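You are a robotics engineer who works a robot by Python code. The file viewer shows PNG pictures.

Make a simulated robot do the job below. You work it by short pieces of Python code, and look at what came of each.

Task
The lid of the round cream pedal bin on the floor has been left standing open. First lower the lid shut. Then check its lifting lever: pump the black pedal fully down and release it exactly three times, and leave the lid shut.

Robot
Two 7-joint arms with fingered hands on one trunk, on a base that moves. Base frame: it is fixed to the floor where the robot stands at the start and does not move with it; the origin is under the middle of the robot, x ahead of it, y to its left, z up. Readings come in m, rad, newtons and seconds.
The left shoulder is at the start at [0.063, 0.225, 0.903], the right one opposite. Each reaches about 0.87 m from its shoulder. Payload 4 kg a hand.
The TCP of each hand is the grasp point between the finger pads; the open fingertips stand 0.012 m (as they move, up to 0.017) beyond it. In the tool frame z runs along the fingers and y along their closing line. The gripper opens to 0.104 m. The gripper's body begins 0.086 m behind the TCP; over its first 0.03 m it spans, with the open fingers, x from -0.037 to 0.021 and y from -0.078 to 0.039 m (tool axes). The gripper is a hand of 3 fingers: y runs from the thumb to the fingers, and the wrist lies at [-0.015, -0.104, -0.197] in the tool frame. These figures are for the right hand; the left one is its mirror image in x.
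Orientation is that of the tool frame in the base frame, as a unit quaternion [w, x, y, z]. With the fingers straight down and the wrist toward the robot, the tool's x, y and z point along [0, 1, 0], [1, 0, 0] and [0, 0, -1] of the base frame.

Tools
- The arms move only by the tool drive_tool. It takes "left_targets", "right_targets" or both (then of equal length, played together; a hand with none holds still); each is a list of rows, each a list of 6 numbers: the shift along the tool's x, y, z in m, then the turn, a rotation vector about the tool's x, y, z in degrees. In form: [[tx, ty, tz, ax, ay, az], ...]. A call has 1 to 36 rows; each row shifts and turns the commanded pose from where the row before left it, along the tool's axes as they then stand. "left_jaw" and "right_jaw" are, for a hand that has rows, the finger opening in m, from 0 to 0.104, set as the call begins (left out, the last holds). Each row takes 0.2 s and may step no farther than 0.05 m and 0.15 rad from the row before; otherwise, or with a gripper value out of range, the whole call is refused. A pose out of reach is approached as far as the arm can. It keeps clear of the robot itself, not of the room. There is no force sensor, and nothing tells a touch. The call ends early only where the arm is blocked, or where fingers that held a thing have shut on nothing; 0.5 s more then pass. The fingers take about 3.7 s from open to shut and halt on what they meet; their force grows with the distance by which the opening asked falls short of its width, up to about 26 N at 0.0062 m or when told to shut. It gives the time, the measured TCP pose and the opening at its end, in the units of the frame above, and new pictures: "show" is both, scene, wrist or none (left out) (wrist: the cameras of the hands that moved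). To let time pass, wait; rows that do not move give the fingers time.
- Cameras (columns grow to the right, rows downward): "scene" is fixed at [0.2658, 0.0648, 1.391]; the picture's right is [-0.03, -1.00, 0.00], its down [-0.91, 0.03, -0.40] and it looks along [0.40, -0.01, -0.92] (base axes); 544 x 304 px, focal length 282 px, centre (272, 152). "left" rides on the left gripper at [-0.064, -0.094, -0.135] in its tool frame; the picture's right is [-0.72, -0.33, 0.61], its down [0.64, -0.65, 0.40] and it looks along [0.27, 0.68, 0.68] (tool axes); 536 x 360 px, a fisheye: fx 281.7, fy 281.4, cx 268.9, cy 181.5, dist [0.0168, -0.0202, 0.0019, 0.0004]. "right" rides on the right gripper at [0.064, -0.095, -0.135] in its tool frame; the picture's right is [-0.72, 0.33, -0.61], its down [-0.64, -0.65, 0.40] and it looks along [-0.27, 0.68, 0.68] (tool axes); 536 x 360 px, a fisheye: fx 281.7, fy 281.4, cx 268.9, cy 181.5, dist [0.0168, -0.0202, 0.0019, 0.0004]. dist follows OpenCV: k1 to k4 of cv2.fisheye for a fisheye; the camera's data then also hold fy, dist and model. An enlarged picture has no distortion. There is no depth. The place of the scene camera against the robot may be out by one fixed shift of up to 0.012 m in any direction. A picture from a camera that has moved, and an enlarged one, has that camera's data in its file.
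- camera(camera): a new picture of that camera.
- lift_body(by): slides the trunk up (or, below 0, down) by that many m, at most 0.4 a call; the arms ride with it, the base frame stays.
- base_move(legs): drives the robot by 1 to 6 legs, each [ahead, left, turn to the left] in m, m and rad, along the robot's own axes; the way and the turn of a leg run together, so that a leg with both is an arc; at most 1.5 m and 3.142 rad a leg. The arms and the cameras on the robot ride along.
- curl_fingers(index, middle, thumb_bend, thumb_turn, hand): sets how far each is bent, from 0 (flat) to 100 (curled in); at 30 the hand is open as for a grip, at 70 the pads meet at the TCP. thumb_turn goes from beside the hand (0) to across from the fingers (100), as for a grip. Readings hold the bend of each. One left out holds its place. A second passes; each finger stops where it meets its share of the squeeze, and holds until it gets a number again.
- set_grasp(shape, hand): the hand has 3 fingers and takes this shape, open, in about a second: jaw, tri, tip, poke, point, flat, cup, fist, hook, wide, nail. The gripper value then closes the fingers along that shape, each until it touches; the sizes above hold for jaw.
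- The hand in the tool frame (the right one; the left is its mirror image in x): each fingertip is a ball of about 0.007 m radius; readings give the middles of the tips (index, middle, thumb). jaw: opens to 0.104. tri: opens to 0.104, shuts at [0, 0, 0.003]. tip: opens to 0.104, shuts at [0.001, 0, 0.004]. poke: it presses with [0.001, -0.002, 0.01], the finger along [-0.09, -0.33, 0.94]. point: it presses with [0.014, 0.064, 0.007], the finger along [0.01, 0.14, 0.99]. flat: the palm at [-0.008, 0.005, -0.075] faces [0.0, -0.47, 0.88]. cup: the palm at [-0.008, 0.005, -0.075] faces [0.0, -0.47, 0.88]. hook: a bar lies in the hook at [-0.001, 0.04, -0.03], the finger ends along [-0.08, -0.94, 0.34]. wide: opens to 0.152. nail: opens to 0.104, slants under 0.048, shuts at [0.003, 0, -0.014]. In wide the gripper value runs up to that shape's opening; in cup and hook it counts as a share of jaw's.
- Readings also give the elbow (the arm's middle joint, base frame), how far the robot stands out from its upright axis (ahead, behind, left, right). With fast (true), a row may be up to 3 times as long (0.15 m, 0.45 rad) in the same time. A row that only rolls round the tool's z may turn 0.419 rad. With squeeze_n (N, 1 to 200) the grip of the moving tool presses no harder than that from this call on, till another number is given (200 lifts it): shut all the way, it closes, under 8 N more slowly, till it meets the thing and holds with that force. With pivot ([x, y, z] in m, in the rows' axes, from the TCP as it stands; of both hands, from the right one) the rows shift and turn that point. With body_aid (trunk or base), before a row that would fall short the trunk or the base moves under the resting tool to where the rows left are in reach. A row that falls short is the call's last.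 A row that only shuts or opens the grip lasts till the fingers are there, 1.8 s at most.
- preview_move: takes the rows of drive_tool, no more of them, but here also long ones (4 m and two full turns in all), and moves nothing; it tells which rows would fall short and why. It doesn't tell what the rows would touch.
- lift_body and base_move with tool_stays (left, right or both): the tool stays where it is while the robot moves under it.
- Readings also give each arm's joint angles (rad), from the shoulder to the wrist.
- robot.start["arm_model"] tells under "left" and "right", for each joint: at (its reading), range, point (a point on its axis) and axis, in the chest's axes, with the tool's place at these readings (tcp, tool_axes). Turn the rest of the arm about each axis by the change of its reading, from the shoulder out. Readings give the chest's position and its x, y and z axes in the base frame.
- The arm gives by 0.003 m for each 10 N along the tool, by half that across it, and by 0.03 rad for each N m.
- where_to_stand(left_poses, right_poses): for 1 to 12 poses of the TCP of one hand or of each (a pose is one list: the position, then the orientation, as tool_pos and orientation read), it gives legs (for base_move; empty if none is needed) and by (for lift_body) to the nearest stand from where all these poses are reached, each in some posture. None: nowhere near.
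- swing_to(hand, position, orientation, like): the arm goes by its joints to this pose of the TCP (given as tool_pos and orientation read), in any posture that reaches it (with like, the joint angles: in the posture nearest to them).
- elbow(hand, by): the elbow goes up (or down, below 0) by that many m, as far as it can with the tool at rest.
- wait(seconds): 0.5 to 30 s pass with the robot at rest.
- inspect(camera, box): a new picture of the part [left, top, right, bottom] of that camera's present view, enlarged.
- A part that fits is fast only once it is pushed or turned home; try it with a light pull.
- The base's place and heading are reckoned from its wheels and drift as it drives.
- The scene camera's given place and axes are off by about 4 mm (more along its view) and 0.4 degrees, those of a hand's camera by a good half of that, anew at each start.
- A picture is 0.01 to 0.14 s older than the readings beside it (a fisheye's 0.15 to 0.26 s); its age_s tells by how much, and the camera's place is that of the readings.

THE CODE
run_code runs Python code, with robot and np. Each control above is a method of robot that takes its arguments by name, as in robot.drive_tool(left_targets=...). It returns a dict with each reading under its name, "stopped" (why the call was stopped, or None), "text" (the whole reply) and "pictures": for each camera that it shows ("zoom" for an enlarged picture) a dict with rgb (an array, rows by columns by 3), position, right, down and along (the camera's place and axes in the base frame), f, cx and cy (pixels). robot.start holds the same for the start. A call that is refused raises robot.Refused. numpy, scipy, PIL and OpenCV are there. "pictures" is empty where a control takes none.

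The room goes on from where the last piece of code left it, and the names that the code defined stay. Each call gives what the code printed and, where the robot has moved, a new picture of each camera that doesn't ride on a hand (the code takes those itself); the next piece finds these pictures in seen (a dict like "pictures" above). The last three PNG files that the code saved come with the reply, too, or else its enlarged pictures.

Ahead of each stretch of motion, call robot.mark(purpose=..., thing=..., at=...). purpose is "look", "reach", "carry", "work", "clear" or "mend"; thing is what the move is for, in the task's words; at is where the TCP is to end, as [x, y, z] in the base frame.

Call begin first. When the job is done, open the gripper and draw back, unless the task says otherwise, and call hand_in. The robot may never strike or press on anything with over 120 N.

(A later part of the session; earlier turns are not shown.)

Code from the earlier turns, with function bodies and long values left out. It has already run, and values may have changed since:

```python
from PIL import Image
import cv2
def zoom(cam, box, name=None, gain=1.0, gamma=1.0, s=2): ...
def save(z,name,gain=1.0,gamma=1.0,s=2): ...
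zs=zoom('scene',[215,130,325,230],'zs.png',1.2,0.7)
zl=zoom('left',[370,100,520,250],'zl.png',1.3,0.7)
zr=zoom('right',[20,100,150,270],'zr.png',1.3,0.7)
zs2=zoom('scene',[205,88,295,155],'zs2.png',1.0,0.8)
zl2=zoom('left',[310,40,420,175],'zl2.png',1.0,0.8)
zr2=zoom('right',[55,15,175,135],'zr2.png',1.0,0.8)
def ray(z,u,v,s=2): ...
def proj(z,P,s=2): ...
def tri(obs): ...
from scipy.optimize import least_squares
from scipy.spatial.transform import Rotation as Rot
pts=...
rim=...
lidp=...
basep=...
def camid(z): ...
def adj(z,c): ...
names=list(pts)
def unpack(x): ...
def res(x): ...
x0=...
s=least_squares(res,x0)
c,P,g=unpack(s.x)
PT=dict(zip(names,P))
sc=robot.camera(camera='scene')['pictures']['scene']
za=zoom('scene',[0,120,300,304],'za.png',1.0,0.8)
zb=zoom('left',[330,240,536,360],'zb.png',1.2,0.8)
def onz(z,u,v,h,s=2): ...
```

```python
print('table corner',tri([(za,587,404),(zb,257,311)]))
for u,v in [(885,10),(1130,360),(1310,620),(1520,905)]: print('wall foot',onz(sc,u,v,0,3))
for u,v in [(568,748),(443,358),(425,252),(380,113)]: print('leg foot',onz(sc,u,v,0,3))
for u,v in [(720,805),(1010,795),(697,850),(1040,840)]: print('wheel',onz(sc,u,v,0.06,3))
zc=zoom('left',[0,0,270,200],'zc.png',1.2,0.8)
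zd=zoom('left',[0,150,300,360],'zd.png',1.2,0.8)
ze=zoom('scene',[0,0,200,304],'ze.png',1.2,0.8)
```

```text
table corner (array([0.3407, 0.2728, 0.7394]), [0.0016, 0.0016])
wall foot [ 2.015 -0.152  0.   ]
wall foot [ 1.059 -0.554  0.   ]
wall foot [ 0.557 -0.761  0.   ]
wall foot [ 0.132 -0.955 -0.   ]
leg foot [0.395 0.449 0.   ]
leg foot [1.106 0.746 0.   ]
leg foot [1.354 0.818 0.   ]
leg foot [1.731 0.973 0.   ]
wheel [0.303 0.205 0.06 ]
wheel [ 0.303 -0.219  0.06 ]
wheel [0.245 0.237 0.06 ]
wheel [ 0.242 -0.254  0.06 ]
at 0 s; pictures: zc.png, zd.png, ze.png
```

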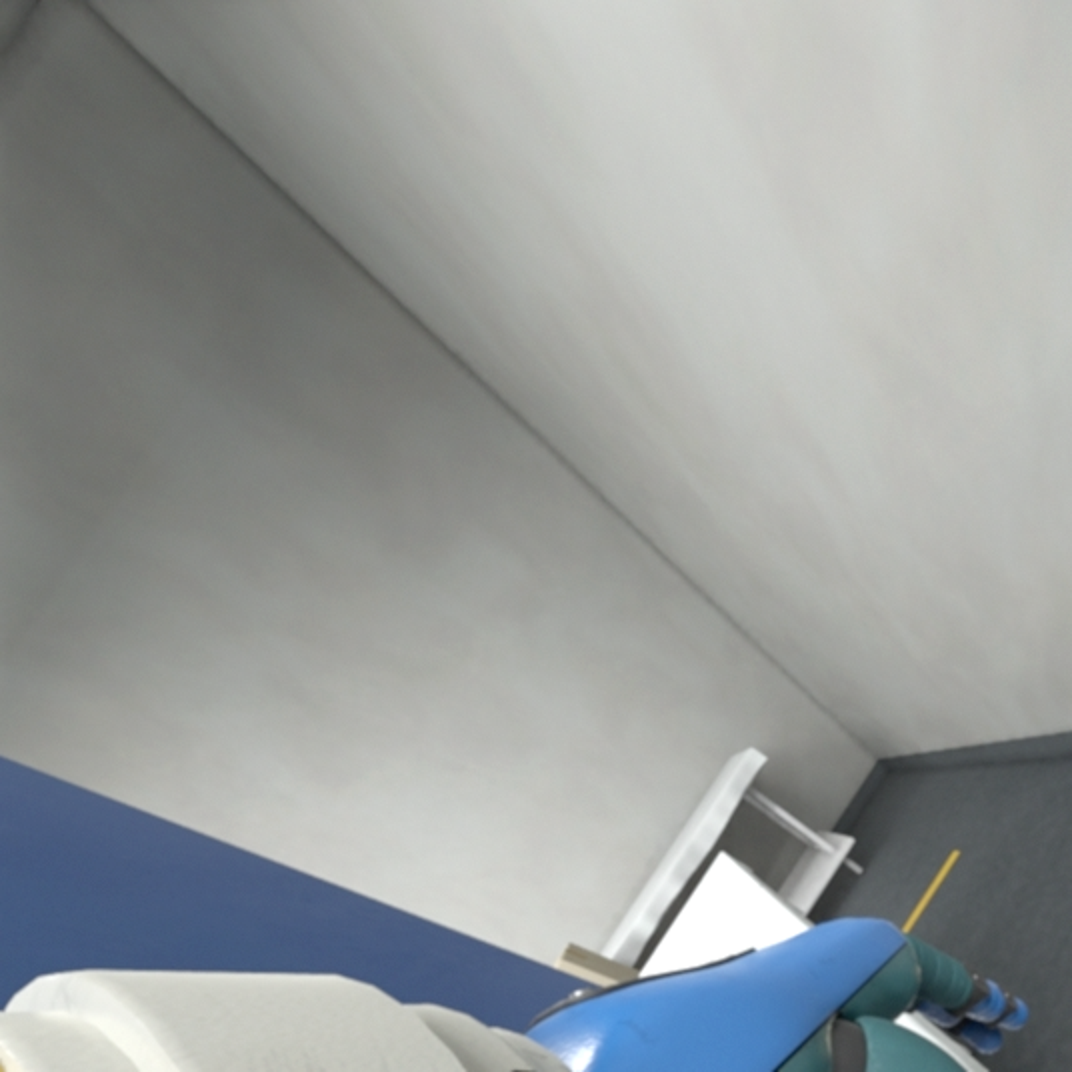

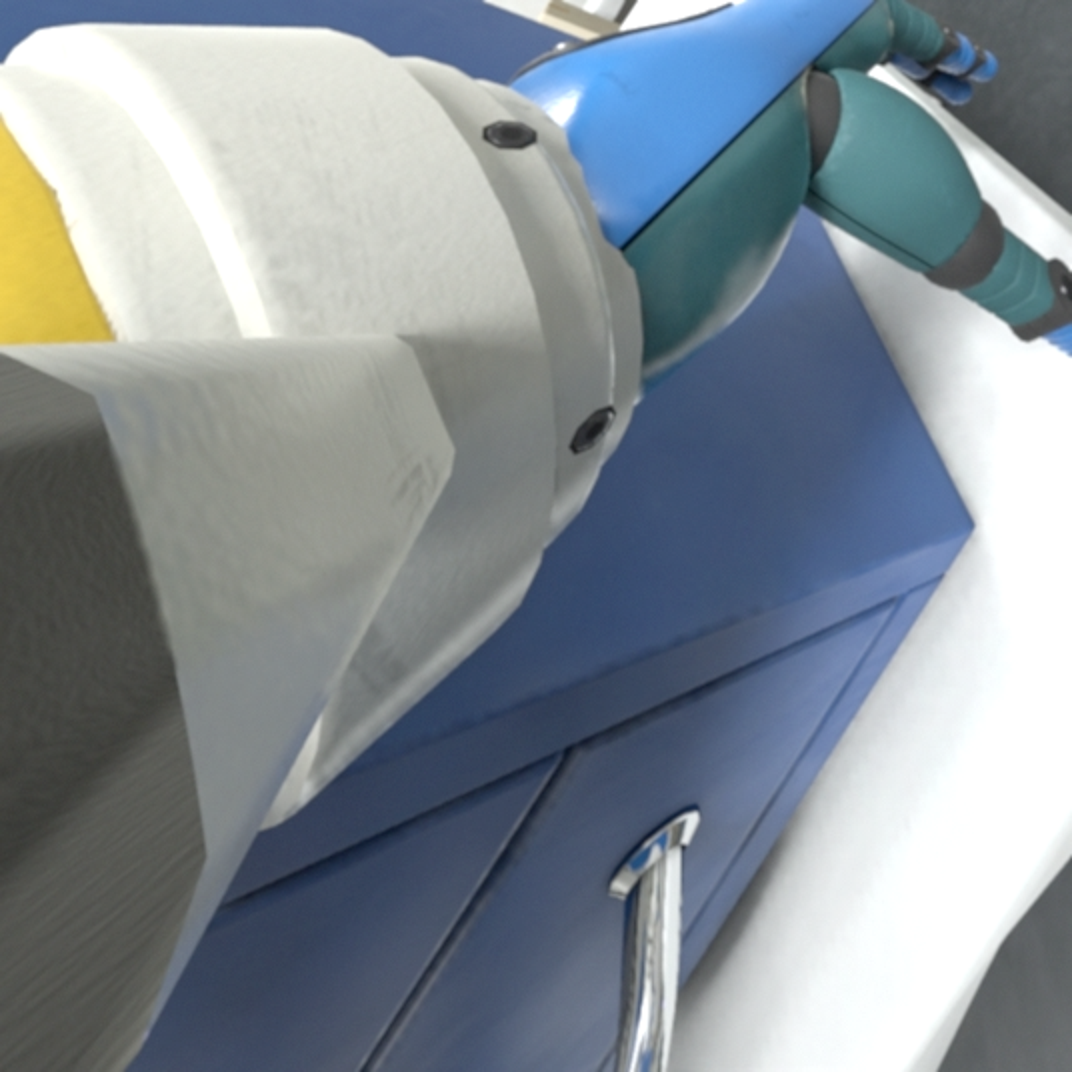

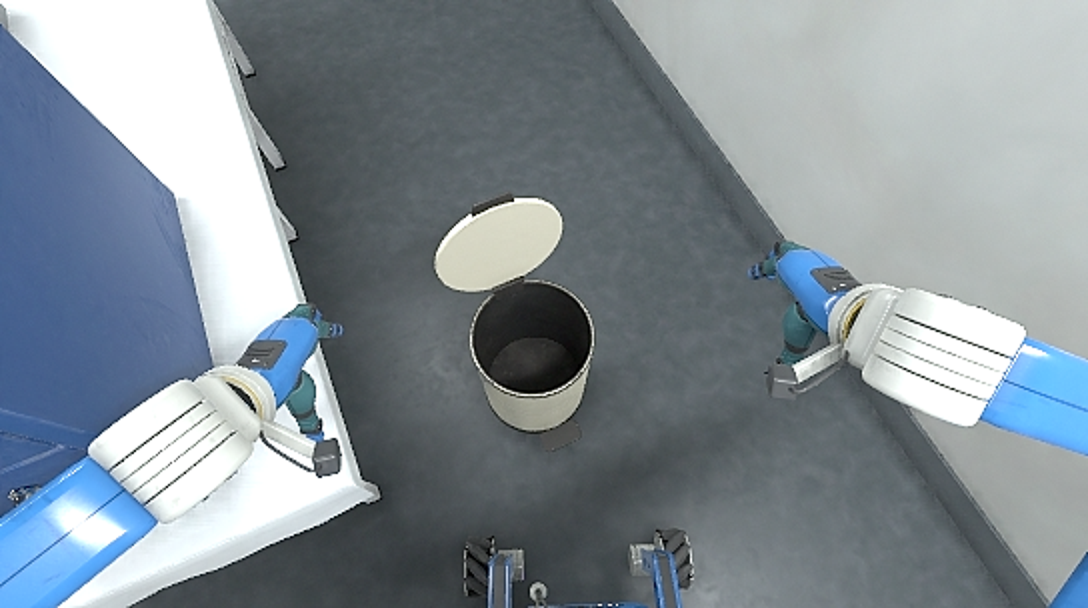

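```python
AM=robot.start['arm_model']
def fk(side,q):
    m=AM[side]; R=np.eye(3); t=np.zeros(3); P=[]
    for i in range(7):
        p=np.array(m['point'][i]); a=np.array(m['axis'][i]); a/=np.linalg.norm(a)
        P.append(R@p+t)
        Ri=Rot.from_rotvec(a*(q[i]-m['at'][i])).as_matrix()
        t=R@(p-Ri@p)+t; R=R@Ri
    return R@np.array(m['tcp'])+t, R@np.array(m['tool_axes']).T, np.array(P)
def ik(side,p,R,q0,w=0.01):
    rg=np.array(AM[side]['range'])
    def f(q):
        pp,RR,_=fk(side,q)
        return np.r_[(pp-p),0.3*Rot.from_matrix(RR@R.T).as_rotvec(),w*0.1*(q-q0)]
    s=least_squares(f,np.clip(q0,rg[:,0]+0.051,rg[:,1]-0.051),bounds=(rg[:,0]+0.05,rg[:,1]-0.05))
    return s.x,np.linalg.norm(s.fun[:6])
yaw=0.391; B=np.array([np.cos(yaw),np.sin(yaw),0]); N=np.array([-np.sin(yaw),np.cos(yaw),0]); Z=np.array([0,0,1.])
def uv(p): return np.array([p@B,p@N,p[2]]).round(3)
def W(u,v,z): return u*B+v*N+z*Z
print('cabinet',uv(onz(sc,265,293,0.74,3)),uv(onz(sc,318,545,0.74,3)),uv(onz(zd,973,525,0.74)))
print('table',uv(onz(sc,530,725,0.74,3)),uv(onz(sc,310,0,0.74,3)),uv(onz(sc,100,905,0.74,3)))
C=np.array([g[0],g[1],0]); print('bin',uv(C))
def Rtilt(t,yw=0):
    t=np.radians(t); b=Rot.from_rotvec(Z*np.radians(yw)).apply(B)
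    z=b*np.sin(t)-Z*np.cos(t); y=b*np.cos(t)+Z*np.sin(t)
    return np.c_[np.cross(y,z),y,z]
def quat(R):
    q=Rot.from_matrix(R).as_quat(); return [float(q[3]),float(q[0]),float(q[1]),float(q[2])]
def q2R(q): return Rot.from_quat([q[1],q[2],q[3],q[0]]).as_matrix()
H=C+0.1241*B+0.3506*Z
def lidpt(th,a,m):
    th=np.radians(th); return H+a*(-B*np.cos(th)+Z*np.sin(th))+m*(B*np.sin(th)+Z*np.cos(th))
poses=[(lidpt(94.4,0.31,0.003),Rtilt(10))]
for th in np.linspace(94.4,0,7): poses.append((lidpt(th,0.263,0.003),Rtilt(10+(94.4-th)/94.4*66)))
poses+=[(C-0.2*B+0.33*Z,Rtilt(70)),(C-0.18*B+0.18*Z,Rtilt(45)),(C-0.16*B+0.07*Z,Rtilt(22)),(C-0.16*B+0.02*Z,Rtilt(22))]
def test(bu,bv,hd,dz):
    Rb=Rot.from_rotvec(Z*hd).as_matrix(); ch=W(bu,bv,0.8998+dz); q=np.array(AM['right']['at'])
    print('stand',bu,bv,hd,dz)
    for p,R in poses:
        q,e=ik('right',Rb.T@(p-ch),Rb.T@R,q); P=fk('right',q)[2]
        print(uv(p),round(e,4),q.round(2),'elb',uv(Rb@P[3]+ch),'wr(robot)',(P[5]+[0,0,ch[2]]).round(2))
test(0.05,-0.15,yaw,-0.22)
test(0.03,-0.12,yaw,-0.25)
r=robot.where_to_stand(right_poses=[list(map(float,p))+quat(R) for p,R in poses]); print(r['text'])
```

```text
cabinet [0.89  0.236 0.74 ] [0.626 0.238 0.74 ] [0.489 0.243 0.74 ]
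table [0.422 0.123 0.74 ] [1.264 0.124 0.74 ] [0.429 0.424 0.74 ]
bin [ 0.637 -0.174  0.   ]
stand 0.05 -0.15 0.391 -0.22
[ 0.788 -0.174  0.659] 0.0 [ 1.54  0.55 -0.91  1.22 -2.31  1.42 -2.25] elb [ 0.455 -0.42   0.726] wr(robot) [ 0.6  -0.04  0.84]
[ 0.784 -0.174  0.613] 0.0 [ 1.46  0.56 -0.94  1.29 -2.36  1.39 -2.19] elb [ 0.454 -0.431  0.699] wr(robot) [ 0.6  -0.04  0.79]
[ 0.712 -0.174  0.609] 0.0 [ 1.33  0.69 -0.95  1.78 -2.58  1.51 -1.93] elb [ 0.439 -0.482  0.673] wr(robot) [ 0.49 -0.04  0.76]
[ 0.644 -0.174  0.586] 0.0 [ 1.32  0.79 -1.14  2.13 -2.81  1.62 -1.64] elb [ 0.428 -0.509  0.674] wr(robot) [ 0.4  -0.04  0.7 ]
[ 0.585 -0.174  0.546] 0.0 [ 1.94  0.67 -1.99  2.33 -2.81  1.71 -0.79] elb [ 0.429 -0.425  0.831] wr(robot) [ 0.32 -0.04  0.62]
[ 0.538 -0.174  0.49 ] 0.0 [ 2.13  0.1  -2.36  2.3  -2.58  1.96 -0.12] elb [ 0.409 -0.241  0.825] wr(robot) [ 0.27 -0.04  0.52]
[ 0.509 -0.174  0.425] 0.0261 [ 2.12 -0.35 -2.52  2.12 -2.24  1.96  0.23] elb [ 0.357 -0.136  0.751] wr(robot) [ 0.25 -0.03  0.44]
[ 0.498 -0.174  0.354] 0.1039 [ 1.98 -0.35 -2.52  1.94 -2.26  1.96  0.11] elb [ 0.371 -0.146  0.718] wr(robot) [0.25 0.   0.4 ]
[ 0.437 -0.174  0.33 ] 0.1117 [ 1.9  -0.35 -2.52  2.01 -2.3   1.96  0.14] elb [ 0.376 -0.152  0.7  ] wr(robot) [ 0.22 -0.02  0.4 ]
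[ 0.457 -0.174  0.18 ] 0.0383 [ 1.25 -0.14 -2.52  1.62 -2.81  1.96 -0.29] elb [ 0.398 -0.258  0.542] wr(robot) [ 0.2  -0.01  0.27]
[ 0.477 -0.174  0.07 ] 0.0304 [ 1.14 -0.08 -2.52  1.35 -2.81  1.4  -0.41] elb [ 0.392 -0.285  0.516] wr(robot) [ 0.26 -0.01  0.23]
[ 0.477 -0.174  0.02 ] 0.0462 [ 1.   -0.12 -2.52  1.1  -2.81  1.29 -0.5 ] elb [ 0.362 -0.286  0.479] wr(robot) [0.27 0.   0.19]
stand 0.03 -0.12 0.391 -0.25
[ 0.788 -0.174  0.659] 0.0 [ 1.59  0.57 -0.88  1.1  -2.26  1.39 -2.36] elb [ 0.433 -0.392  0.713] wr(robot) [ 0.62 -0.07  0.84]
[ 0.784 -0.174  0.613] 0.0 [ 1.5   0.59 -0.91  1.2  -2.31  1.36 -2.3 ] elb [ 0.433 -0.406  0.685] wr(robot) [ 0.62 -0.07  0.79]
[ 0.712 -0.174  0.609] 0.0 [ 1.35  0.75 -0.89  1.73 -2.51  1.47 -2.02] elb [ 0.414 -0.466  0.656] wr(robot) [ 0.51 -0.07  0.76]
[ 0.644 -0.174  0.586] 0.0 [ 1.22  0.82 -0.95  2.11 -2.79  1.58 -1.82] elb [ 0.396 -0.497  0.625] wr(robot) [ 0.42 -0.07  0.7 ]
[ 0.585 -0.174  0.546] 0.0001 [ 2.04  0.81 -2.05  2.35 -2.81  1.57 -0.81] elb [ 0.384 -0.429  0.833] wr(robot) [ 0.34 -0.07  0.62]
[ 0.538 -0.174  0.49 ] 0.0 [ 2.08  0.37 -2.35  2.38 -2.81  1.96 -0.32] elb [ 0.407 -0.295  0.812] wr(robot) [ 0.29 -0.07  0.52]
[ 0.509 -0.174  0.425] 0.0254 [ 2.2  -0.34 -2.52  2.2  -2.2   1.96  0.29] elb [ 0.329 -0.104  0.742] wr(robot) [ 0.25 -0.05  0.43]
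[ 0.498 -0.174  0.354] 0.0949 [ 2.08 -0.35 -2.52  2.04 -2.18  1.96  0.2 ] elb [ 0.341 -0.109  0.712] wr(robot) [ 0.25 -0.02  0.4 ]
[ 0.437 -0.174  0.33 ] 0.0967 [ 2.01 -0.35 -2.52  2.11 -2.21  1.96  0.24] elb [ 0.348 -0.114  0.695] wr(robot) [ 0.22 -0.04  0.39]
[ 0.457 -0.174  0.18 ] 0.0388 [ 1.35 -0.06 -2.52  1.75 -2.81  1.96 -0.25] elb [ 0.399 -0.243  0.543] wr(robot) [ 0.22 -0.03  0.27]
[ 0.477 -0.174  0.07 ] 0.0328 [ 1.25 -0.   -2.52  1.49 -2.81  1.41 -0.37] elb [ 0.395 -0.27   0.518] wr(robot) [ 0.28 -0.04  0.23]
[ 0.477 -0.174  0.02 ] 0.0461 [ 1.11 -0.04 -2.52  1.26 -2.81  1.32 -0.45] elb [ 0.371 -0.27   0.479] wr(robot) [ 0.29 -0.03  0.19]
legs: [[0.075, 0.3, 0.0], [0.0, 0.0, 0.262]]
by: -0.3
at 0 s; pictures: scene
```

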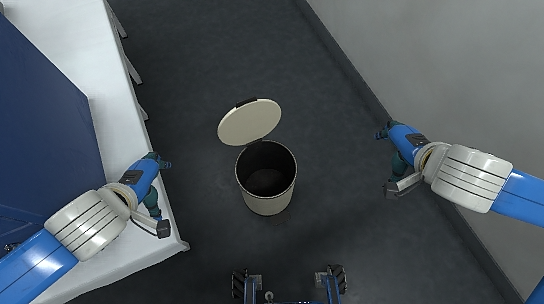

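```python
def ik2(side,p,R,q0):
    rg=np.array(AM[side]['range'])
    def f(q):
        pp,RR,_=fk(side,q)
        mg=np.minimum(q-rg[:,0],rg[:,1]-q)
        return np.r_[(pp-p),0.3*Rot.from_matrix(RR@R.T).as_rotvec(),0.001*(q-q0),0.004*np.maximum(0,0.5-mg)]
    s=least_squares(f,np.clip(q0,rg[:,0]+0.021,rg[:,1]-0.021),bounds=(rg[:,0]+0.02,rg[:,1]-0.02),xtol=1e-4,ftol=1e-4)
    return s.x,np.linalg.norm(s.fun[:6]),np.minimum(s.x-rg[:,0],rg[:,1]-s.x).min()
def Rlid(th,psi,phi):
    return Rtilt(90-th+phi)@Rot.from_rotvec([0,np.radians(psi),0]).as_matrix()
def run(side,poses,bu,bv,hd,dz,q=None,verbose=True):
    Rb=Rot.from_rotvec(Z*hd).as_matrix(); ch=W(bu,bv,0.8998+dz)
    if q is None: q=np.array(AM[side]['at'])
    E=0;M=9
    for p,R in poses:
        q,e,m=ik2(side,Rb.T@(p-ch),Rb.T@R,q); P=fk(side,q)[2]; E=max(E,e);M=min(M,m)
        if verbose: print(uv(p),round(e,4),q.round(2),'elb',uv(Rb@P[3]+ch),'wr(robot)',(P[5]+[0,0,ch[2]]).round(2))
    return round(E,4),round(M,2),q
def lidposes(psi,p0,p1):
    ps=[(lidpt(94.4,0.31,0.003),Rlid(94.4,psi,p0))]
    for th in np.linspace(94.4,0,6): ps.append((lidpt(th,0.263,0.003),Rlid(th,psi,p0+(p1-p0)*(94.4-th)/94.4)))
    return ps
for st in [(0.05,-0.15,yaw,-0.3),(0.0,-0.1,yaw,-0.3),(0.0,0,yaw,-0.3)]:
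  for psi in (30,45,60,80):
    print(st,psi,run('right',lidposes(psi,10,-15),*st,verbose=False)[:2])
print(run('right',lidposes(50,10,-15),0.03,-0.12,yaw,-0.3))
print(run('left',lidposes(0,10,-15),0.0,-0.2,0,-0.25))
```

```text
(0.05, -0.15, 0.391, -0.3) 30 (np.float64(0.0497), np.float64(0.02))
(0.05, -0.15, 0.391, -0.3) 45 (np.float64(0.0001), np.float64(0.03))
(0.05, -0.15, 0.391, -0.3) 60 (np.float64(0.0), np.float64(0.19))
(0.05, -0.15, 0.391, -0.3) 80 (np.float64(0.0001), np.float64(0.36))
(0.0, -0.1, 0.391, -0.3) 30 (np.float64(0.0162), np.float64(0.02))
(0.0, -0.1, 0.391, -0.3) 45 (np.float64(0.0), np.float64(0.12))
(0.0, -0.1, 0.391, -0.3) 60 (np.float64(0.0), np.float64(0.29))
(0.0, -0.1, 0.391, -0.3) 80 (np.float64(0.0555), np.float64(0.02))
(0.0, 0, 0.391, -0.3) 30 (np.float64(0.0001), np.float64(0.08))
(0.0, 0, 0.391, -0.3) 45 (np.float64(0.0001), np.float64(0.24))
(0.0, 0, 0.391, -0.3) 60 (np.float64(0.0272), np.float64(0.02))
(0.0, 0, 0.391, -0.3) 80 (np.float64(0.0788), np.float64(0.02))
[ 0.788 -0.174  0.659] 0.0 [ 1.32  0.64 -0.45  1.12 -1.83  1.09 -2.34] elb [ 0.421 -0.447  0.598] wr(robot) [ 0.64 -0.22  0.76]
[ 0.784 -0.174  0.613] 0.0 [ 1.22  0.65 -0.46  1.21 -1.86  1.03 -2.33] elb [ 0.413 -0.458  0.565] wr(robot) [ 0.64 -0.22  0.72]
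[ 0.698 -0.174  0.606] 0.0 [ 0.92  0.75 -0.36  1.77 -2.11  0.93 -2.14] elb [ 0.364 -0.513  0.499] wr(robot) [ 0.53 -0.22  0.68]
[ 0.619 -0.174  0.572] 0.0 [ 0.58  0.7  -0.26  2.14 -2.39  0.83 -2.15] elb [ 0.297 -0.526  0.416] wr(robot) [ 0.44 -0.22  0.61]
[ 0.555 -0.174  0.514] 0.0 [ 0.18  0.49 -0.21  2.32 -2.5   0.61 -2.55] elb [ 0.189 -0.486  0.325] wr(robot) [ 0.37 -0.22  0.52]
[ 0.513 -0.174  0.439] 0.0 [-0.05  0.62 -0.41  2.25 -2.59  0.02 -2.73] elb [ 0.11  -0.522  0.333] wr(robot) [ 0.33 -0.22  0.4 ]
[ 0.498 -0.174  0.354] 0.0 [-0.03  0.69 -0.66  1.94 -2.67 -0.57 -2.87] elb [ 0.114 -0.534  0.341] wr(robot) [ 0.33 -0.22  0.28]
(np.float64(0.0), np.float64(0.13), array([-0.02666239,  0.68565069, -0.65531527,  1.93640611, -2.67475288,
       -0.56656725, -2.86758749]))
[ 0.788 -0.174  0.659] 0.0388 [-1.13  2.55  1.3   1.32  1.49 -1.04  0.97] elb [0.394 0.088 0.814] wr(robot) [0.56 0.31 0.84]
[ 0.784 -0.174  0.613] 0.0363 [-1.13  2.55  1.19  1.39  1.47 -0.95  1.06] elb [0.395 0.09  0.812] wr(robot) [0.56 0.31 0.79]
[ 0.698 -0.174  0.606] 0.0 [-0.87  2.51  0.93  1.83  1.1  -0.98  1.61] elb [0.367 0.1   0.847] wr(robot) [0.48 0.24 0.76]
[ 0.619 -0.174  0.572] 0.0 [-0.86  2.48  0.86  2.27  0.63 -1.29  2.1 ] elb [0.364 0.11  0.844] wr(robot) [0.38 0.2  0.68]
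[ 0.555 -0.174  0.514] 0.0225 [-1.13  2.55  0.87  2.49  0.21 -1.71  2.34] elb [0.397 0.095 0.804] wr(robot) [0.3  0.19 0.59]
[ 0.513 -0.174  0.439] 0.1121 [-1.13  2.55  0.56  2.49 -0.16 -1.71  2.5 ] elb [0.397 0.102 0.798] wr(robot) [0.28 0.24 0.54]
[ 0.498 -0.174  0.354] 0.2029 [-1.13  2.55  0.34  2.49 -0.44 -1.76  2.57] elb [0.396 0.107 0.794] wr(robot) [0.25 0.28 0.51]
(np.float64(0.2029), np.float64(0.02), array([-1.13192   ,  2.54563   ,  0.33904516,  2.49327   , -0.4356886 ,
       -1.76105481,  2.57065898]))
at 0 s; pictures: none, as the robot has not moved
```

```python
def Rped(t,yw,lean):
    return Rot.from_rotvec(-N*np.radians(lean)).as_matrix()@Rtilt(t,yw)
from scipy.spatial.transform import Slerp
def slerp(R0,R1,s): return R0@Rot.from_rotvec(Rot.from_matrix(R0.T@R1).as_rotvec()*s).as_matrix()
def pedposes(Rl,Rp):
    return [(C-0.19*B-0.04*N+0.354*Z,Rl),(C-0.21*B-0.03*N+0.28*Z,slerp(Rl,Rp,0.35)),(C-0.19*B-0.015*N+0.18*Z,slerp(Rl,Rp,0.75)),(C-0.16*B+0.07*Z,Rp),(C-0.16*B+0.02*Z,Rp)]
for st in [(0.03,-0.12,yaw,-0.3),(0.03,-0.17,yaw,-0.3),(0.03,-0.12,yaw,-0.22)]:
    e,m,q=run('right',lidposes(62,5,-10),*st,verbose=False); print(st,e,m,q.round(2))
    for t,yw,le in [(20,0,0),(15,30,5),(10,45,10),(5,60,15),(0,75,15),(10,75,15),(0,90,15),(-10,90,15)]:
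        Rp=Rped(t,yw,le)
        e2,m2,q2=run('right',pedposes(Rlid(0,62,-10),Rp),*st,q=q,verbose=False)
        P=fk('right',q2)[2]
        print('   ',(t,yw,le),e2,m2,q2.round(2),'wr',(P[5]+[0,0,0.9+st[3]]).round(2),'elb',(P[3]+[0,0,0.9+st[3]]).round(2),'finger',uv(Rp@[-0.09,-0.33,0.94]))
print('leg kink',tri([(za,825,520),(zb,620,303)]))
print('wheel front',tri([(za,793,492),(zb,460,243)]))
print('body front-left',onz(zb,865,420,0.2),onz(zb,865,420,0.3),onz(za,900,603,0.2),onz(za,900,603,0.3))
print('disc',tri([(za,889,580),(zb,950,370)]))
```

```text
(0.03, -0.12, 0.391, -0.3) 0.0 0.23 [ 0.23  0.84 -0.9   1.78 -2.59 -0.87 -2.78]
    (20, 0, 0) 0.1187 0.02 [-0.18  0.21 -0.41  1.47 -2.84  0.24 -2.98] wr [ 0.31 -0.19  0.15] elb [ 0.04 -0.28  0.29] finger [ 0.011 -0.09  -0.996]
    (15, 30, 5) 0.0419 0.02 [ 0.02  0.46 -0.73  1.51 -2.84  0.27 -2.98] wr [ 0.34 -0.18  0.17] elb [ 0.1  -0.35  0.31] finger [ 0.066 -0.116 -0.991]
    (10, 45, 10) 0.0212 0.02 [ 0.17  0.57 -0.94  1.52 -2.84  0.26 -2.98] wr [ 0.35 -0.18  0.18] elb [ 0.14 -0.38  0.33] finger [ 0.121 -0.178 -0.977]
    (5, 60, 15) 0.0113 0.02 [ 0.37  0.66 -1.18  1.53 -2.84  0.25 -2.98] wr [ 0.36 -0.17  0.19] elb [ 0.2  -0.39  0.36] finger [ 0.206 -0.259 -0.944]
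    (0, 75, 15) 0.0001 0.02 [ 0.68  0.7  -1.55  1.53 -2.84  0.26 -2.84] wr [ 0.38 -0.16  0.21] elb [ 0.28 -0.39  0.41] finger [ 0.245 -0.342 -0.908]
    (10, 75, 15) 0.0001 0.04 [ 0.59  0.72 -1.48  1.46 -2.82  0.01 -2.95] wr [ 0.38 -0.19  0.18] elb [ 0.25 -0.4   0.4 ] finger [ 0.298 -0.18  -0.938]
    (0, 90, 15) 0.0 0.11 [ 0.96  0.65 -1.89  1.47 -2.74  0.09 -2.84] wr [ 0.41 -0.16  0.21] elb [ 0.33 -0.36  0.46] finger [ 0.33  -0.33  -0.885]
    (-10, 90, 15) 0.0 0.12 [ 1.07  0.57 -1.99  1.51 -2.71  0.3  -2.72] wr [ 0.41 -0.12  0.23] elb [ 0.36 -0.33  0.47] finger [ 0.312 -0.488 -0.816]
(0.03, -0.17, 0.391, -0.3) 0.0 0.18 [ 0.24  0.71 -0.9   1.77 -2.63 -0.77 -2.83]
    (20, 0, 0) 0.1375 0.02 [-0.13  0.15 -0.45  1.4  -2.84  0.21 -2.98] wr [ 0.32 -0.15  0.14] elb [ 0.05 -0.26  0.28] finger [ 0.011 -0.09  -0.996]
    (15, 30, 5) 0.0565 0.02 [ 0.08  0.37 -0.77  1.45 -2.84  0.29 -2.98] wr [ 0.35 -0.14  0.17] elb [ 0.12 -0.32  0.3 ] finger [ 0.066 -0.116 -0.991]
    (10, 45, 10) 0.0327 0.02 [ 0.22  0.47 -0.97  1.47 -2.84  0.3  -2.98] wr [ 0.36 -0.13  0.18] elb [ 0.16 -0.35  0.32] finger [ 0.121 -0.178 -0.977]
    (5, 60, 15) 0.0186 0.02 [ 0.4   0.55 -1.19  1.48 -2.84  0.31 -2.98] wr [ 0.37 -0.12  0.19] elb [ 0.21 -0.36  0.34] finger [ 0.206 -0.259 -0.944]
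    (0, 75, 15) 0.0001 0.02 [ 0.69  0.58 -1.53  1.48 -2.84  0.33 -2.84] wr [ 0.38 -0.11  0.21] elb [ 0.28 -0.35  0.39] finger [ 0.245 -0.342 -0.908]
    (10, 75, 15) 0.0001 0.02 [ 0.59  0.61 -1.45  1.43 -2.84  0.09 -2.95] wr [ 0.38 -0.14  0.18] elb [ 0.26 -0.37  0.38] finger [ 0.298 -0.18  -0.938]
    (0, 90, 15) 0.0 0.09 [ 0.98  0.53 -1.88  1.42 -2.73  0.15 -2.8 ] wr [ 0.41 -0.11  0.21] elb [ 0.34 -0.32  0.45] finger [ 0.33  -0.33  -0.885]
    (-10, 90, 15) 0.0 0.09 [ 1.1   0.44 -2.    1.44 -2.68  0.34 -2.67] wr [ 0.41 -0.07  0.23] elb [ 0.37 -0.28  0.47] finger [ 0.312 -0.488 -0.816]
(0.03, -0.12, 0.391, -0.22) 0.0 0.2 [ 0.3   0.74 -1.07  1.48 -2.59 -1.09 -2.81]
    (20, 0, 0) 0.1122 0.02 [-0.02  0.11 -0.44  0.98 -2.84 -0.1  -2.98] wr [ 0.31 -0.17  0.14] elb [ 0.09 -0.25  0.36] finger [ 0.011 -0.09  -0.996]
    (15, 30, 5) 0.0417 0.02 [ 0.12  0.34 -0.81  1.09 -2.84 -0.01 -2.98] wr [ 0.34 -0.17  0.17] elb [ 0.13 -0.31  0.38] finger [ 0.066 -0.116 -0.991]
    (10, 45, 10) 0.0226 0.02 [ 0.24  0.43 -1.03  1.11 -2.84 -0.01 -2.98] wr [ 0.35 -0.18  0.18] elb [ 0.17 -0.33  0.39] finger [ 0.121 -0.178 -0.977]
    (5, 60, 15) 0.016 0.02 [ 0.4   0.49 -1.27  1.12 -2.84  0.   -2.98] wr [ 0.37 -0.17  0.19] elb [ 0.21 -0.34  0.41] finger [ 0.206 -0.259 -0.944]
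    (0, 75, 15) 0.0001 0.02 [ 0.59  0.51 -1.55  1.15 -2.84  0.06 -2.93] wr [ 0.38 -0.16  0.21] elb [ 0.26 -0.34  0.44] finger [ 0.245 -0.342 -0.908]
    (10, 75, 15) 0.0001 0.02 [ 0.55  0.51 -1.52  1.05 -2.83 -0.21 -2.98] wr [ 0.38 -0.19  0.18] elb [ 0.25 -0.34  0.44] finger [ 0.298 -0.18  -0.938]
    (0, 90, 15) 0.0001 0.04 [ 0.83  0.46 -1.91  1.09 -2.72 -0.08 -2.9 ] wr [ 0.41 -0.16  0.21] elb [ 0.31 -0.31  0.48] finger [ 0.33  -0.33  -0.885]
    (-10, 90, 15) 0.0001 0.05 [ 0.91  0.4  -2.    1.15 -2.73  0.15 -2.77] wr [ 0.41 -0.12  0.23] elb [ 0.33 -0.29  0.49] finger [ 0.312 -0.488 -0.816]
leg kink (array([0.2581, 0.1534, 0.248 ]), [0.0088, 0.0088])
wheel front (array([0.3003, 0.2019, 0.0777]), [0.0006, 0.0006])
body front-left [0.165 0.105 0.2  ] [0.189 0.122 0.3  ] [0.177 0.067 0.2  ] [0.184 0.067 0.3  ]
disc (array([0.2036, 0.0794, 0.3193]), [0.0038, 0.0038])
at 0 s; pictures: none, as the robot has not moved
```

```python
def rows_between(p0,R0,wps,ds=0.04,da=0.13):
    rows=[];p,R=np.array(p0,float),R0
    for w in wps:
        p1,R1=np.array(w[0],float),w[1]
        rv=Rot.from_matrix(R.T@R1).as_rotvec()
        n=w[2] if len(w)>2 else int(max(1,np.ceil(np.linalg.norm(p1-p)/ds),np.ceil(np.linalg.norm(rv)/da)))
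        pa,Ra=p,R
        for i in range(1,n+1):
            pn=pa+(p1-pa)*i/n; Rn=Ra@Rot.from_rotvec(rv*i/n).as_matrix()
            rows.append([float(x) for x in np.r_[R.T@(pn-p),np.degrees(Rot.from_matrix(R.T@Rn).as_rotvec())]])
            p,R=pn,Rn
    return rows
S=robot.start
def prev_from(st,poses):
    bu,bv,hd,dz=st
    Rb=Rot.from_rotvec(Z*hd).as_matrix(); o=W(bu,bv,dz)
    wps=[(Rb.T@(p-o),Rb.T@R,1) for p,R in poses]
    rows=rows_between(S['right_tool_pos'],q2R(S['right_orientation']),wps)
    return robot.preview_move(right_targets=rows)['text']
for st in [(0.03,-0.12,yaw,-0.3)]:
    e,m,q=run('right',lidposes(65,5,-10),*st,verbose=False); print(st,e,m,q.round(2))
    for t,yw,le in [(10,75,15),(15,90,12),(15,105,15),(15,120,20),(5,105,15),(25,105,15)]:
        Rp=Rped(t,yw,le)
        e2,m2,q2=run('right',pedposes(Rlid(0,65,-10),Rp),*st,q=q,verbose=False)
        P=fk('right',q2)[2]
        print('   ',(t,yw,le),e2,m2,q2.round(2),'wr',(P[5]+[0,0,0.9+st[3]]).round(2),'elb',(P[3]+[0,0,0.9+st[3]]).round(2),'finger',uv(Rp@[-0.09,-0.33,0.94]))
        print(prev_from(st,lidposes(65,5,-10)+pedposes(Rlid(0,65,-10),Rp)))
```

```text
(0.03, -0.12, 0.391, -0.3) 0.0 0.26 [ 0.29  0.86 -0.96  1.75 -2.57 -0.92 -2.75]
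    (10, 75, 15) 0.0001 0.04 [ 0.59  0.72 -1.48  1.46 -2.82  0.01 -2.95] wr [ 0.38 -0.19  0.18] elb [ 0.25 -0.4   0.4 ] finger [ 0.298 -0.18  -0.938]
every row is in reach
right fingertips at the last pose, as now bent (base frame): [[0.454, 0.003, 0.331], [0.47, 0.0, 0.334], [0.435, -0.11, 0.306]]
    (15, 90, 12) 0.0 0.09 [ 0.92  0.65 -1.93  1.29 -2.65 -0.34 -2.91] wr [ 0.43 -0.21  0.18] elb [ 0.33 -0.36  0.45] finger [ 0.295 -0.075 -0.953]
every row is in reach
right fingertips at the last pose, as now bent (base frame): [[0.438, 0.003, 0.332], [0.455, 0.004, 0.335], [0.45, -0.11, 0.305]]
    (15, 105, 15) 0.0 0.09 [ 1.09  0.54 -2.16  1.21 -2.67 -0.48 -2.91] wr [ 0.46 -0.2   0.19] elb [ 0.36 -0.32  0.47] finger [ 0.36  -0.05  -0.932]
every row is in reach
right fingertips at the last pose, as now bent (base frame): [[0.424, -0.001, 0.328], [0.44, 0.005, 0.331], [0.465, -0.108, 0.309]]
    (15, 120, 20) 0.0 0.04 [ 1.19  0.45 -2.3   1.18 -2.75 -0.53 -2.94] wr [ 0.47 -0.18  0.2 ] elb [ 0.38 -0.29  0.49] finger [ 0.448 -0.02  -0.894]
every row is in reach
right fingertips at the last pose, as now bent (base frame): [[0.411, -0.008, 0.321], [0.425, 0.002, 0.325], [0.479, -0.103, 0.315]]
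    (5, 105, 15) 0.0 0.11 [ 1.15  0.54 -2.16  1.35 -2.68 -0.21 -2.87] wr [ 0.44 -0.17  0.21] elb [ 0.37 -0.31  0.49] finger [ 0.395 -0.215 -0.893]
every row is in reach
right fingertips at the last pose, as now bent (base frame): [[0.426, 0.001, 0.318], [0.442, 0.006, 0.321], [0.463, -0.11, 0.318]]
    (25, 105, 15) 0.0 0.08 [ 1.02  0.5  -2.17  1.02 -2.65 -0.77 -2.93] wr [ 0.47 -0.22  0.17] elb [ 0.35 -0.31  0.45] finger [ 0.316  0.118 -0.942]
every row is in reach
right fingertips at the last pose, as now bent (base frame): [[0.422, -0.003, 0.337], [0.438, 0.002, 0.341], [0.467, -0.105, 0.299]]
at 0 s; pictures: scene
```

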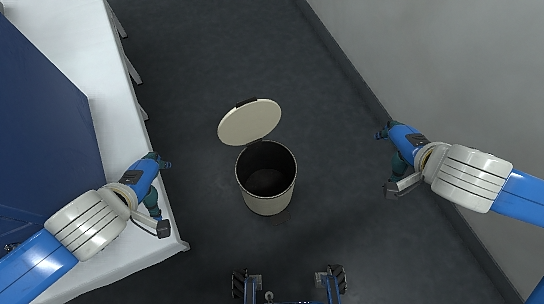

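```python
st=(0.04,-0.15,yaw,-0.28)
print(prev_from(st,lidposes(65,5,-10)+pedposes(Rlid(0,65,-10),Rped(12,90,12))))
q=np.array(AM['left']['at']); p0,R0,_=fk('left',q); Rb=Rot.from_rotvec(Z*yaw).as_matrix()
for dz in np.arange(0.04,0.31,0.04):
    q,e=ik('left',p0+dz*Z,R0,q); P=fk('left',q)[2]
    print(round(dz,2),q.round(2),uv(Rb@P[3]+W(0.04,-0.15,0.9-dz)))
robot.mark(purpose='reach',thing='lid of the pedal bin',at=[float(x) for x in W(0.515,-0.326,0.837)])
r=robot.base_move(legs=[[0.0665,-0.1367,0.389]]); print(r['text'])
```

```text
every row is in reach
right fingertips at the last pose, as now bent (base frame): [[0.429, 0.034, 0.309], [0.446, 0.035, 0.312], [0.44, -0.081, 0.288]]
0.04 [-0.31  1.9   0.67  2.29  1.56 -1.17  0.89] [0.133 0.374 0.975]
0.08 [-0.25  1.92  0.73  2.23  1.67 -1.24  0.84] [0.134 0.37  0.945]
0.12 [-0.21  1.97  0.77  2.14  1.76 -1.31  0.79] [0.136 0.363 0.92 ]
0.16 [-0.18  2.02  0.81  2.05  1.84 -1.36  0.74] [0.137 0.354 0.897]
0.2 [-0.15  2.09  0.84  1.94  1.92 -1.41  0.69] [0.139 0.342 0.876]
0.24 [-0.14  2.16  0.87  1.81  1.99 -1.46  0.63] [0.14  0.329 0.855]
0.28 [-0.14  2.24  0.9   1.67  2.05 -1.51  0.57] [0.143 0.312 0.835]
time_s: 2.0
left_tool_pos: [0.3858, 0.327, 0.8014]
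left_orientation: [0.0, 0.558, 0.83, -0.001]
left_finger_gap: 0.1033
left_shape: jaw
left_bend: [30.0, 30.0, 30.0, 97.0]
left_fingertips: [[-0.0061, 0.058, 0.0029], [0.0109, 0.0592, 0.0038], [0.0004, -0.0599, 0.0014]]
left_joint angles: [-0.368, 1.895, 0.604, 2.346, 1.447, -1.086, 0.956]
left_elbow: [-0.0206, 0.4015, 1.0093]
right_tool_pos: [0.5981, -0.0993, 0.8371]
right_orientation: [-0.001, 0.558, 0.83, -0.001]
right_finger_gap: 0.1038
right_shape: jaw
right_bend: [30.0, 30.0, 30.0, 97.0]
right_fingertips: [[0.0063, 0.0577, 0.0032], [-0.0113, 0.0584, 0.0043], [0.0003, -0.0596, 0.0015]]
right_joint angles: [1.089, 1.215, -0.543, 2.321, -1.908, 1.742, -1.948]
right_elbow: [0.5337, -0.4513, 0.9157]
trunk travel left (down, up): [-0.317, 0.623]
robot x, y, heading: [0.0862, -0.117, 0.388]
stands out: [0.554, 0.345, 0.604, 0.549]
chest position: [0.0914, -0.1151, 0.9009]
chest axes: [[0.9256, 0.3784, -0.0018], [-0.3784, 0.9257, 0.0], [0.0017, 0.0007, 1.0]]
at 2 s; pictures: scene
```

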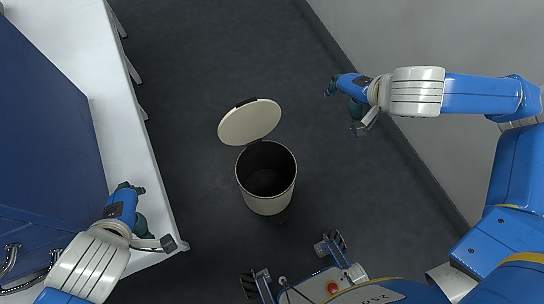

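```python
def brief(r):
    print('t',r['time_s'],'stopped',r['stopped'],'R',uv(np.array(r['right_tool_pos'])),'gap',r['right_finger_gap'],'Rq',r['right_joint angles'],'Relb',uv(np.array(r['right_elbow'])),'| L',uv(np.array(r['left_tool_pos'])),'Lelb',uv(np.array(r['left_elbow'])),'chest',r['chest position'])
robot.mark(purpose='reach',thing='lid of the pedal bin',at=[0.598,-0.099,0.557])
r=robot.lift_body(by=-0.17,tool_stays='left'); brief(r)
e=uv(np.array(r['left_elbow']))
if r['stopped'] is None and e[0]<0.22 and e[2]>0.83 and r['left_tool_pos'][2]>0.79:
    r=robot.lift_body(by=-0.11,tool_stays='left'); brief(r)
print(r['text'])
l1=robot.camera(camera='left')['pictures']['left']; r1=robot.camera(camera='right')['pictures']['right']
save(l1,'l1.png',1.2,0.8); save(r1,'r1.png',1.2,0.8)
```

```text
t 5.0 stopped None R [ 0.515 -0.32   0.667] gap 0.1038 Rq [1.091, 1.215, -0.543, 2.321, -1.906, 1.744, -1.948] Relb [ 0.324 -0.617  0.744] | L [0.48  0.154 0.804] Lelb [0.138 0.36  0.893] chest [0.0905, -0.1161, 0.7297]
t 7.2 stopped None R [ 0.515 -0.32   0.558] gap 0.1038 Rq [1.093, 1.215, -0.545, 2.321, -1.906, 1.742, -1.946] Relb [ 0.321 -0.622  0.634] | L [0.481 0.155 0.802] Lelb [0.144 0.321 0.834] chest [0.0899, -0.1155, 0.6201]
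time_s: 7.2
left_tool_pos: [0.3859, 0.3267, 0.8025]
left_orientation: [0.0, 0.558, 0.83, -0.001]
left_finger_gap: 0.1033
left_shape: jaw
left_bend: [30.0, 30.0, 30.0, 97.0]
left_fingertips: [[-0.0061, 0.058, 0.0029], [0.0109, 0.0592, 0.0038], [0.0004, -0.0599, 0.0014]]
left_joint angles: [-0.134, 2.241, 0.894, 1.676, 2.051, -1.51, 0.567]
left_elbow: [0.0107, 0.352, 0.8336]
right_tool_pos: [0.5979, -0.0996, 0.558]
right_orientation: [-0.001, 0.558, 0.83, -0.001]
right_finger_gap: 0.1038
right_shape: jaw
right_bend: [30.0, 30.0, 30.0, 97.0]
right_fingertips: [[0.0063, 0.0577, 0.0032], [-0.0113, 0.0584, 0.0043], [0.0003, -0.0596, 0.0015]]
right_joint angles: [1.093, 1.215, -0.545, 2.321, -1.906, 1.742, -1.946]
right_elbow: [0.5336, -0.4523, 0.6336]
trunk travel left (down, up): [-0.037, 0.903]
robot x, y, heading: [0.0861, -0.1169, 0.388]
stands out: [0.553, 0.345, 0.542, 0.549]
chest position: [0.0899, -0.1155, 0.6201]
chest axes: [[0.9257, 0.3782, -0.0019], [-0.3782, 0.9257, -0.0003], [0.0017, 0.001, 1.0]]
at 7 s; pictures: scene, l1.png, r1.png
```

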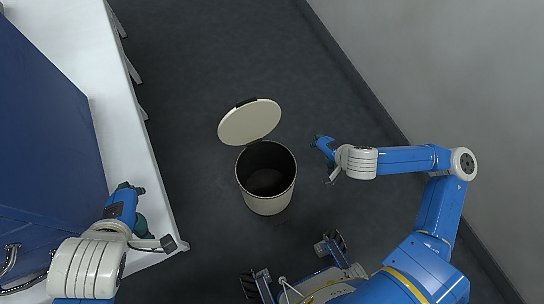

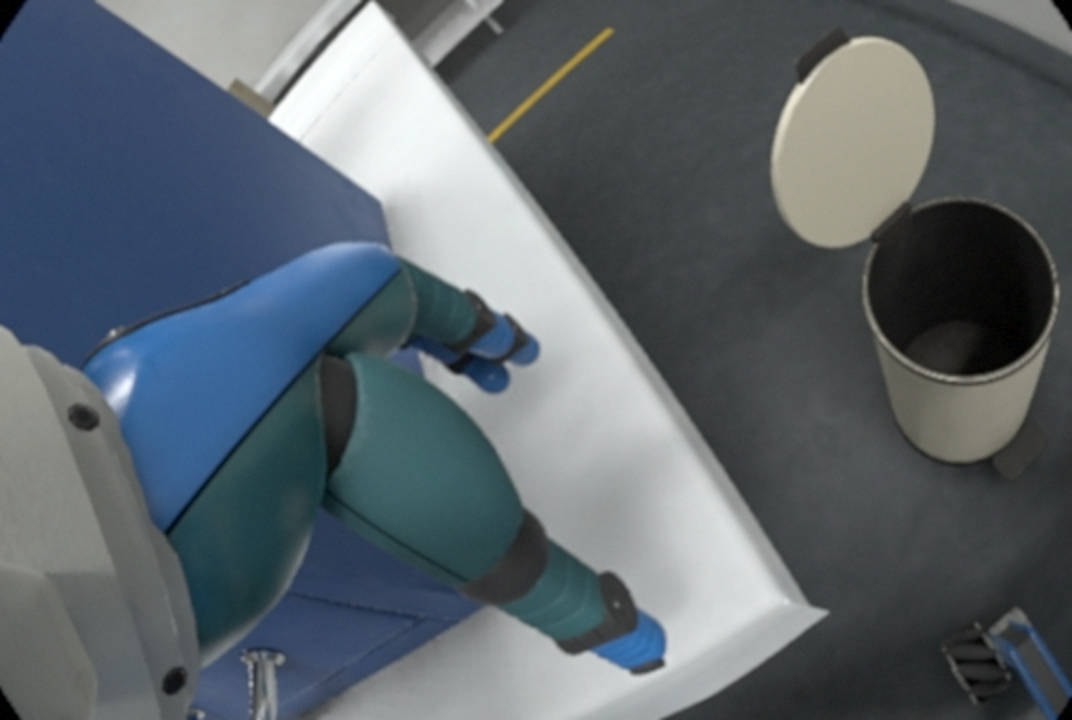

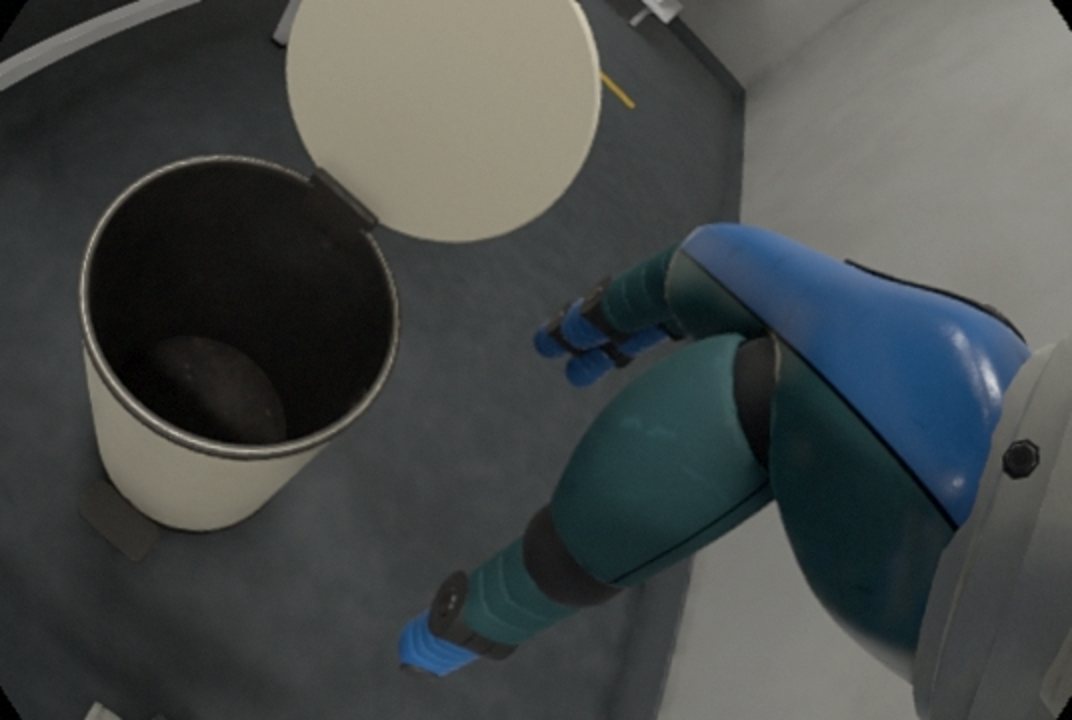

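```python
def model_curves(th=94.4):
    t=np.linspace(0,2*np.pi,73)
    cs=[np.array([C+0.1198*(B*np.cos(a)+N*np.sin(a))+0.3445*Z for a in t]),
        np.array([C+0.1251*(B*np.cos(a)+N*np.sin(a))+0.002*Z for a in t]),
        np.array([lidpt(th,0.1241+0.1226*np.cos(a),-0.0026)+N*0.1226*np.sin(a) for a in t]),
        np.array([PT[k] for k in ('pFL','pFR','pBR','pBL','hL','hR')]),
        np.array([lidpt(th,0.2684,0.003)+N*s for s in np.linspace(-0.034,0.034,5)])]
    return np.vstack(cs)
def overlay(z,name,P,gain=1.3,gamma=0.7):
    a=np.clip(z['rgb'].astype(float)/255*gain,0,1)**gamma
    im=cv2.resize((a*255).astype(np.uint8),None,fx=2,fy=2,interpolation=cv2.INTER_CUBIC)
    for u,v in proj(z,P):
        if abs(u)<5000 and abs(v)<5000: cv2.circle(im,(int(round(u)),int(round(v))),2,(255,0,0),-1)
    Image.fromarray(im).save(name)
zr3=zoom('right',[30,70,210,290]); overlay(zr3,'zr3.png',model_curves())
zr4=zoom('right',[25,225,95,295]); overlay(zr4,'zr4.png',model_curves(),1.8)
zl3=zoom('left',[380,5,480,130]); overlay(zl3,'zl3.png',model_curves(),1.0)
```

```text
at 7 s; pictures: zr3.png, zr4.png, zl3.png
```

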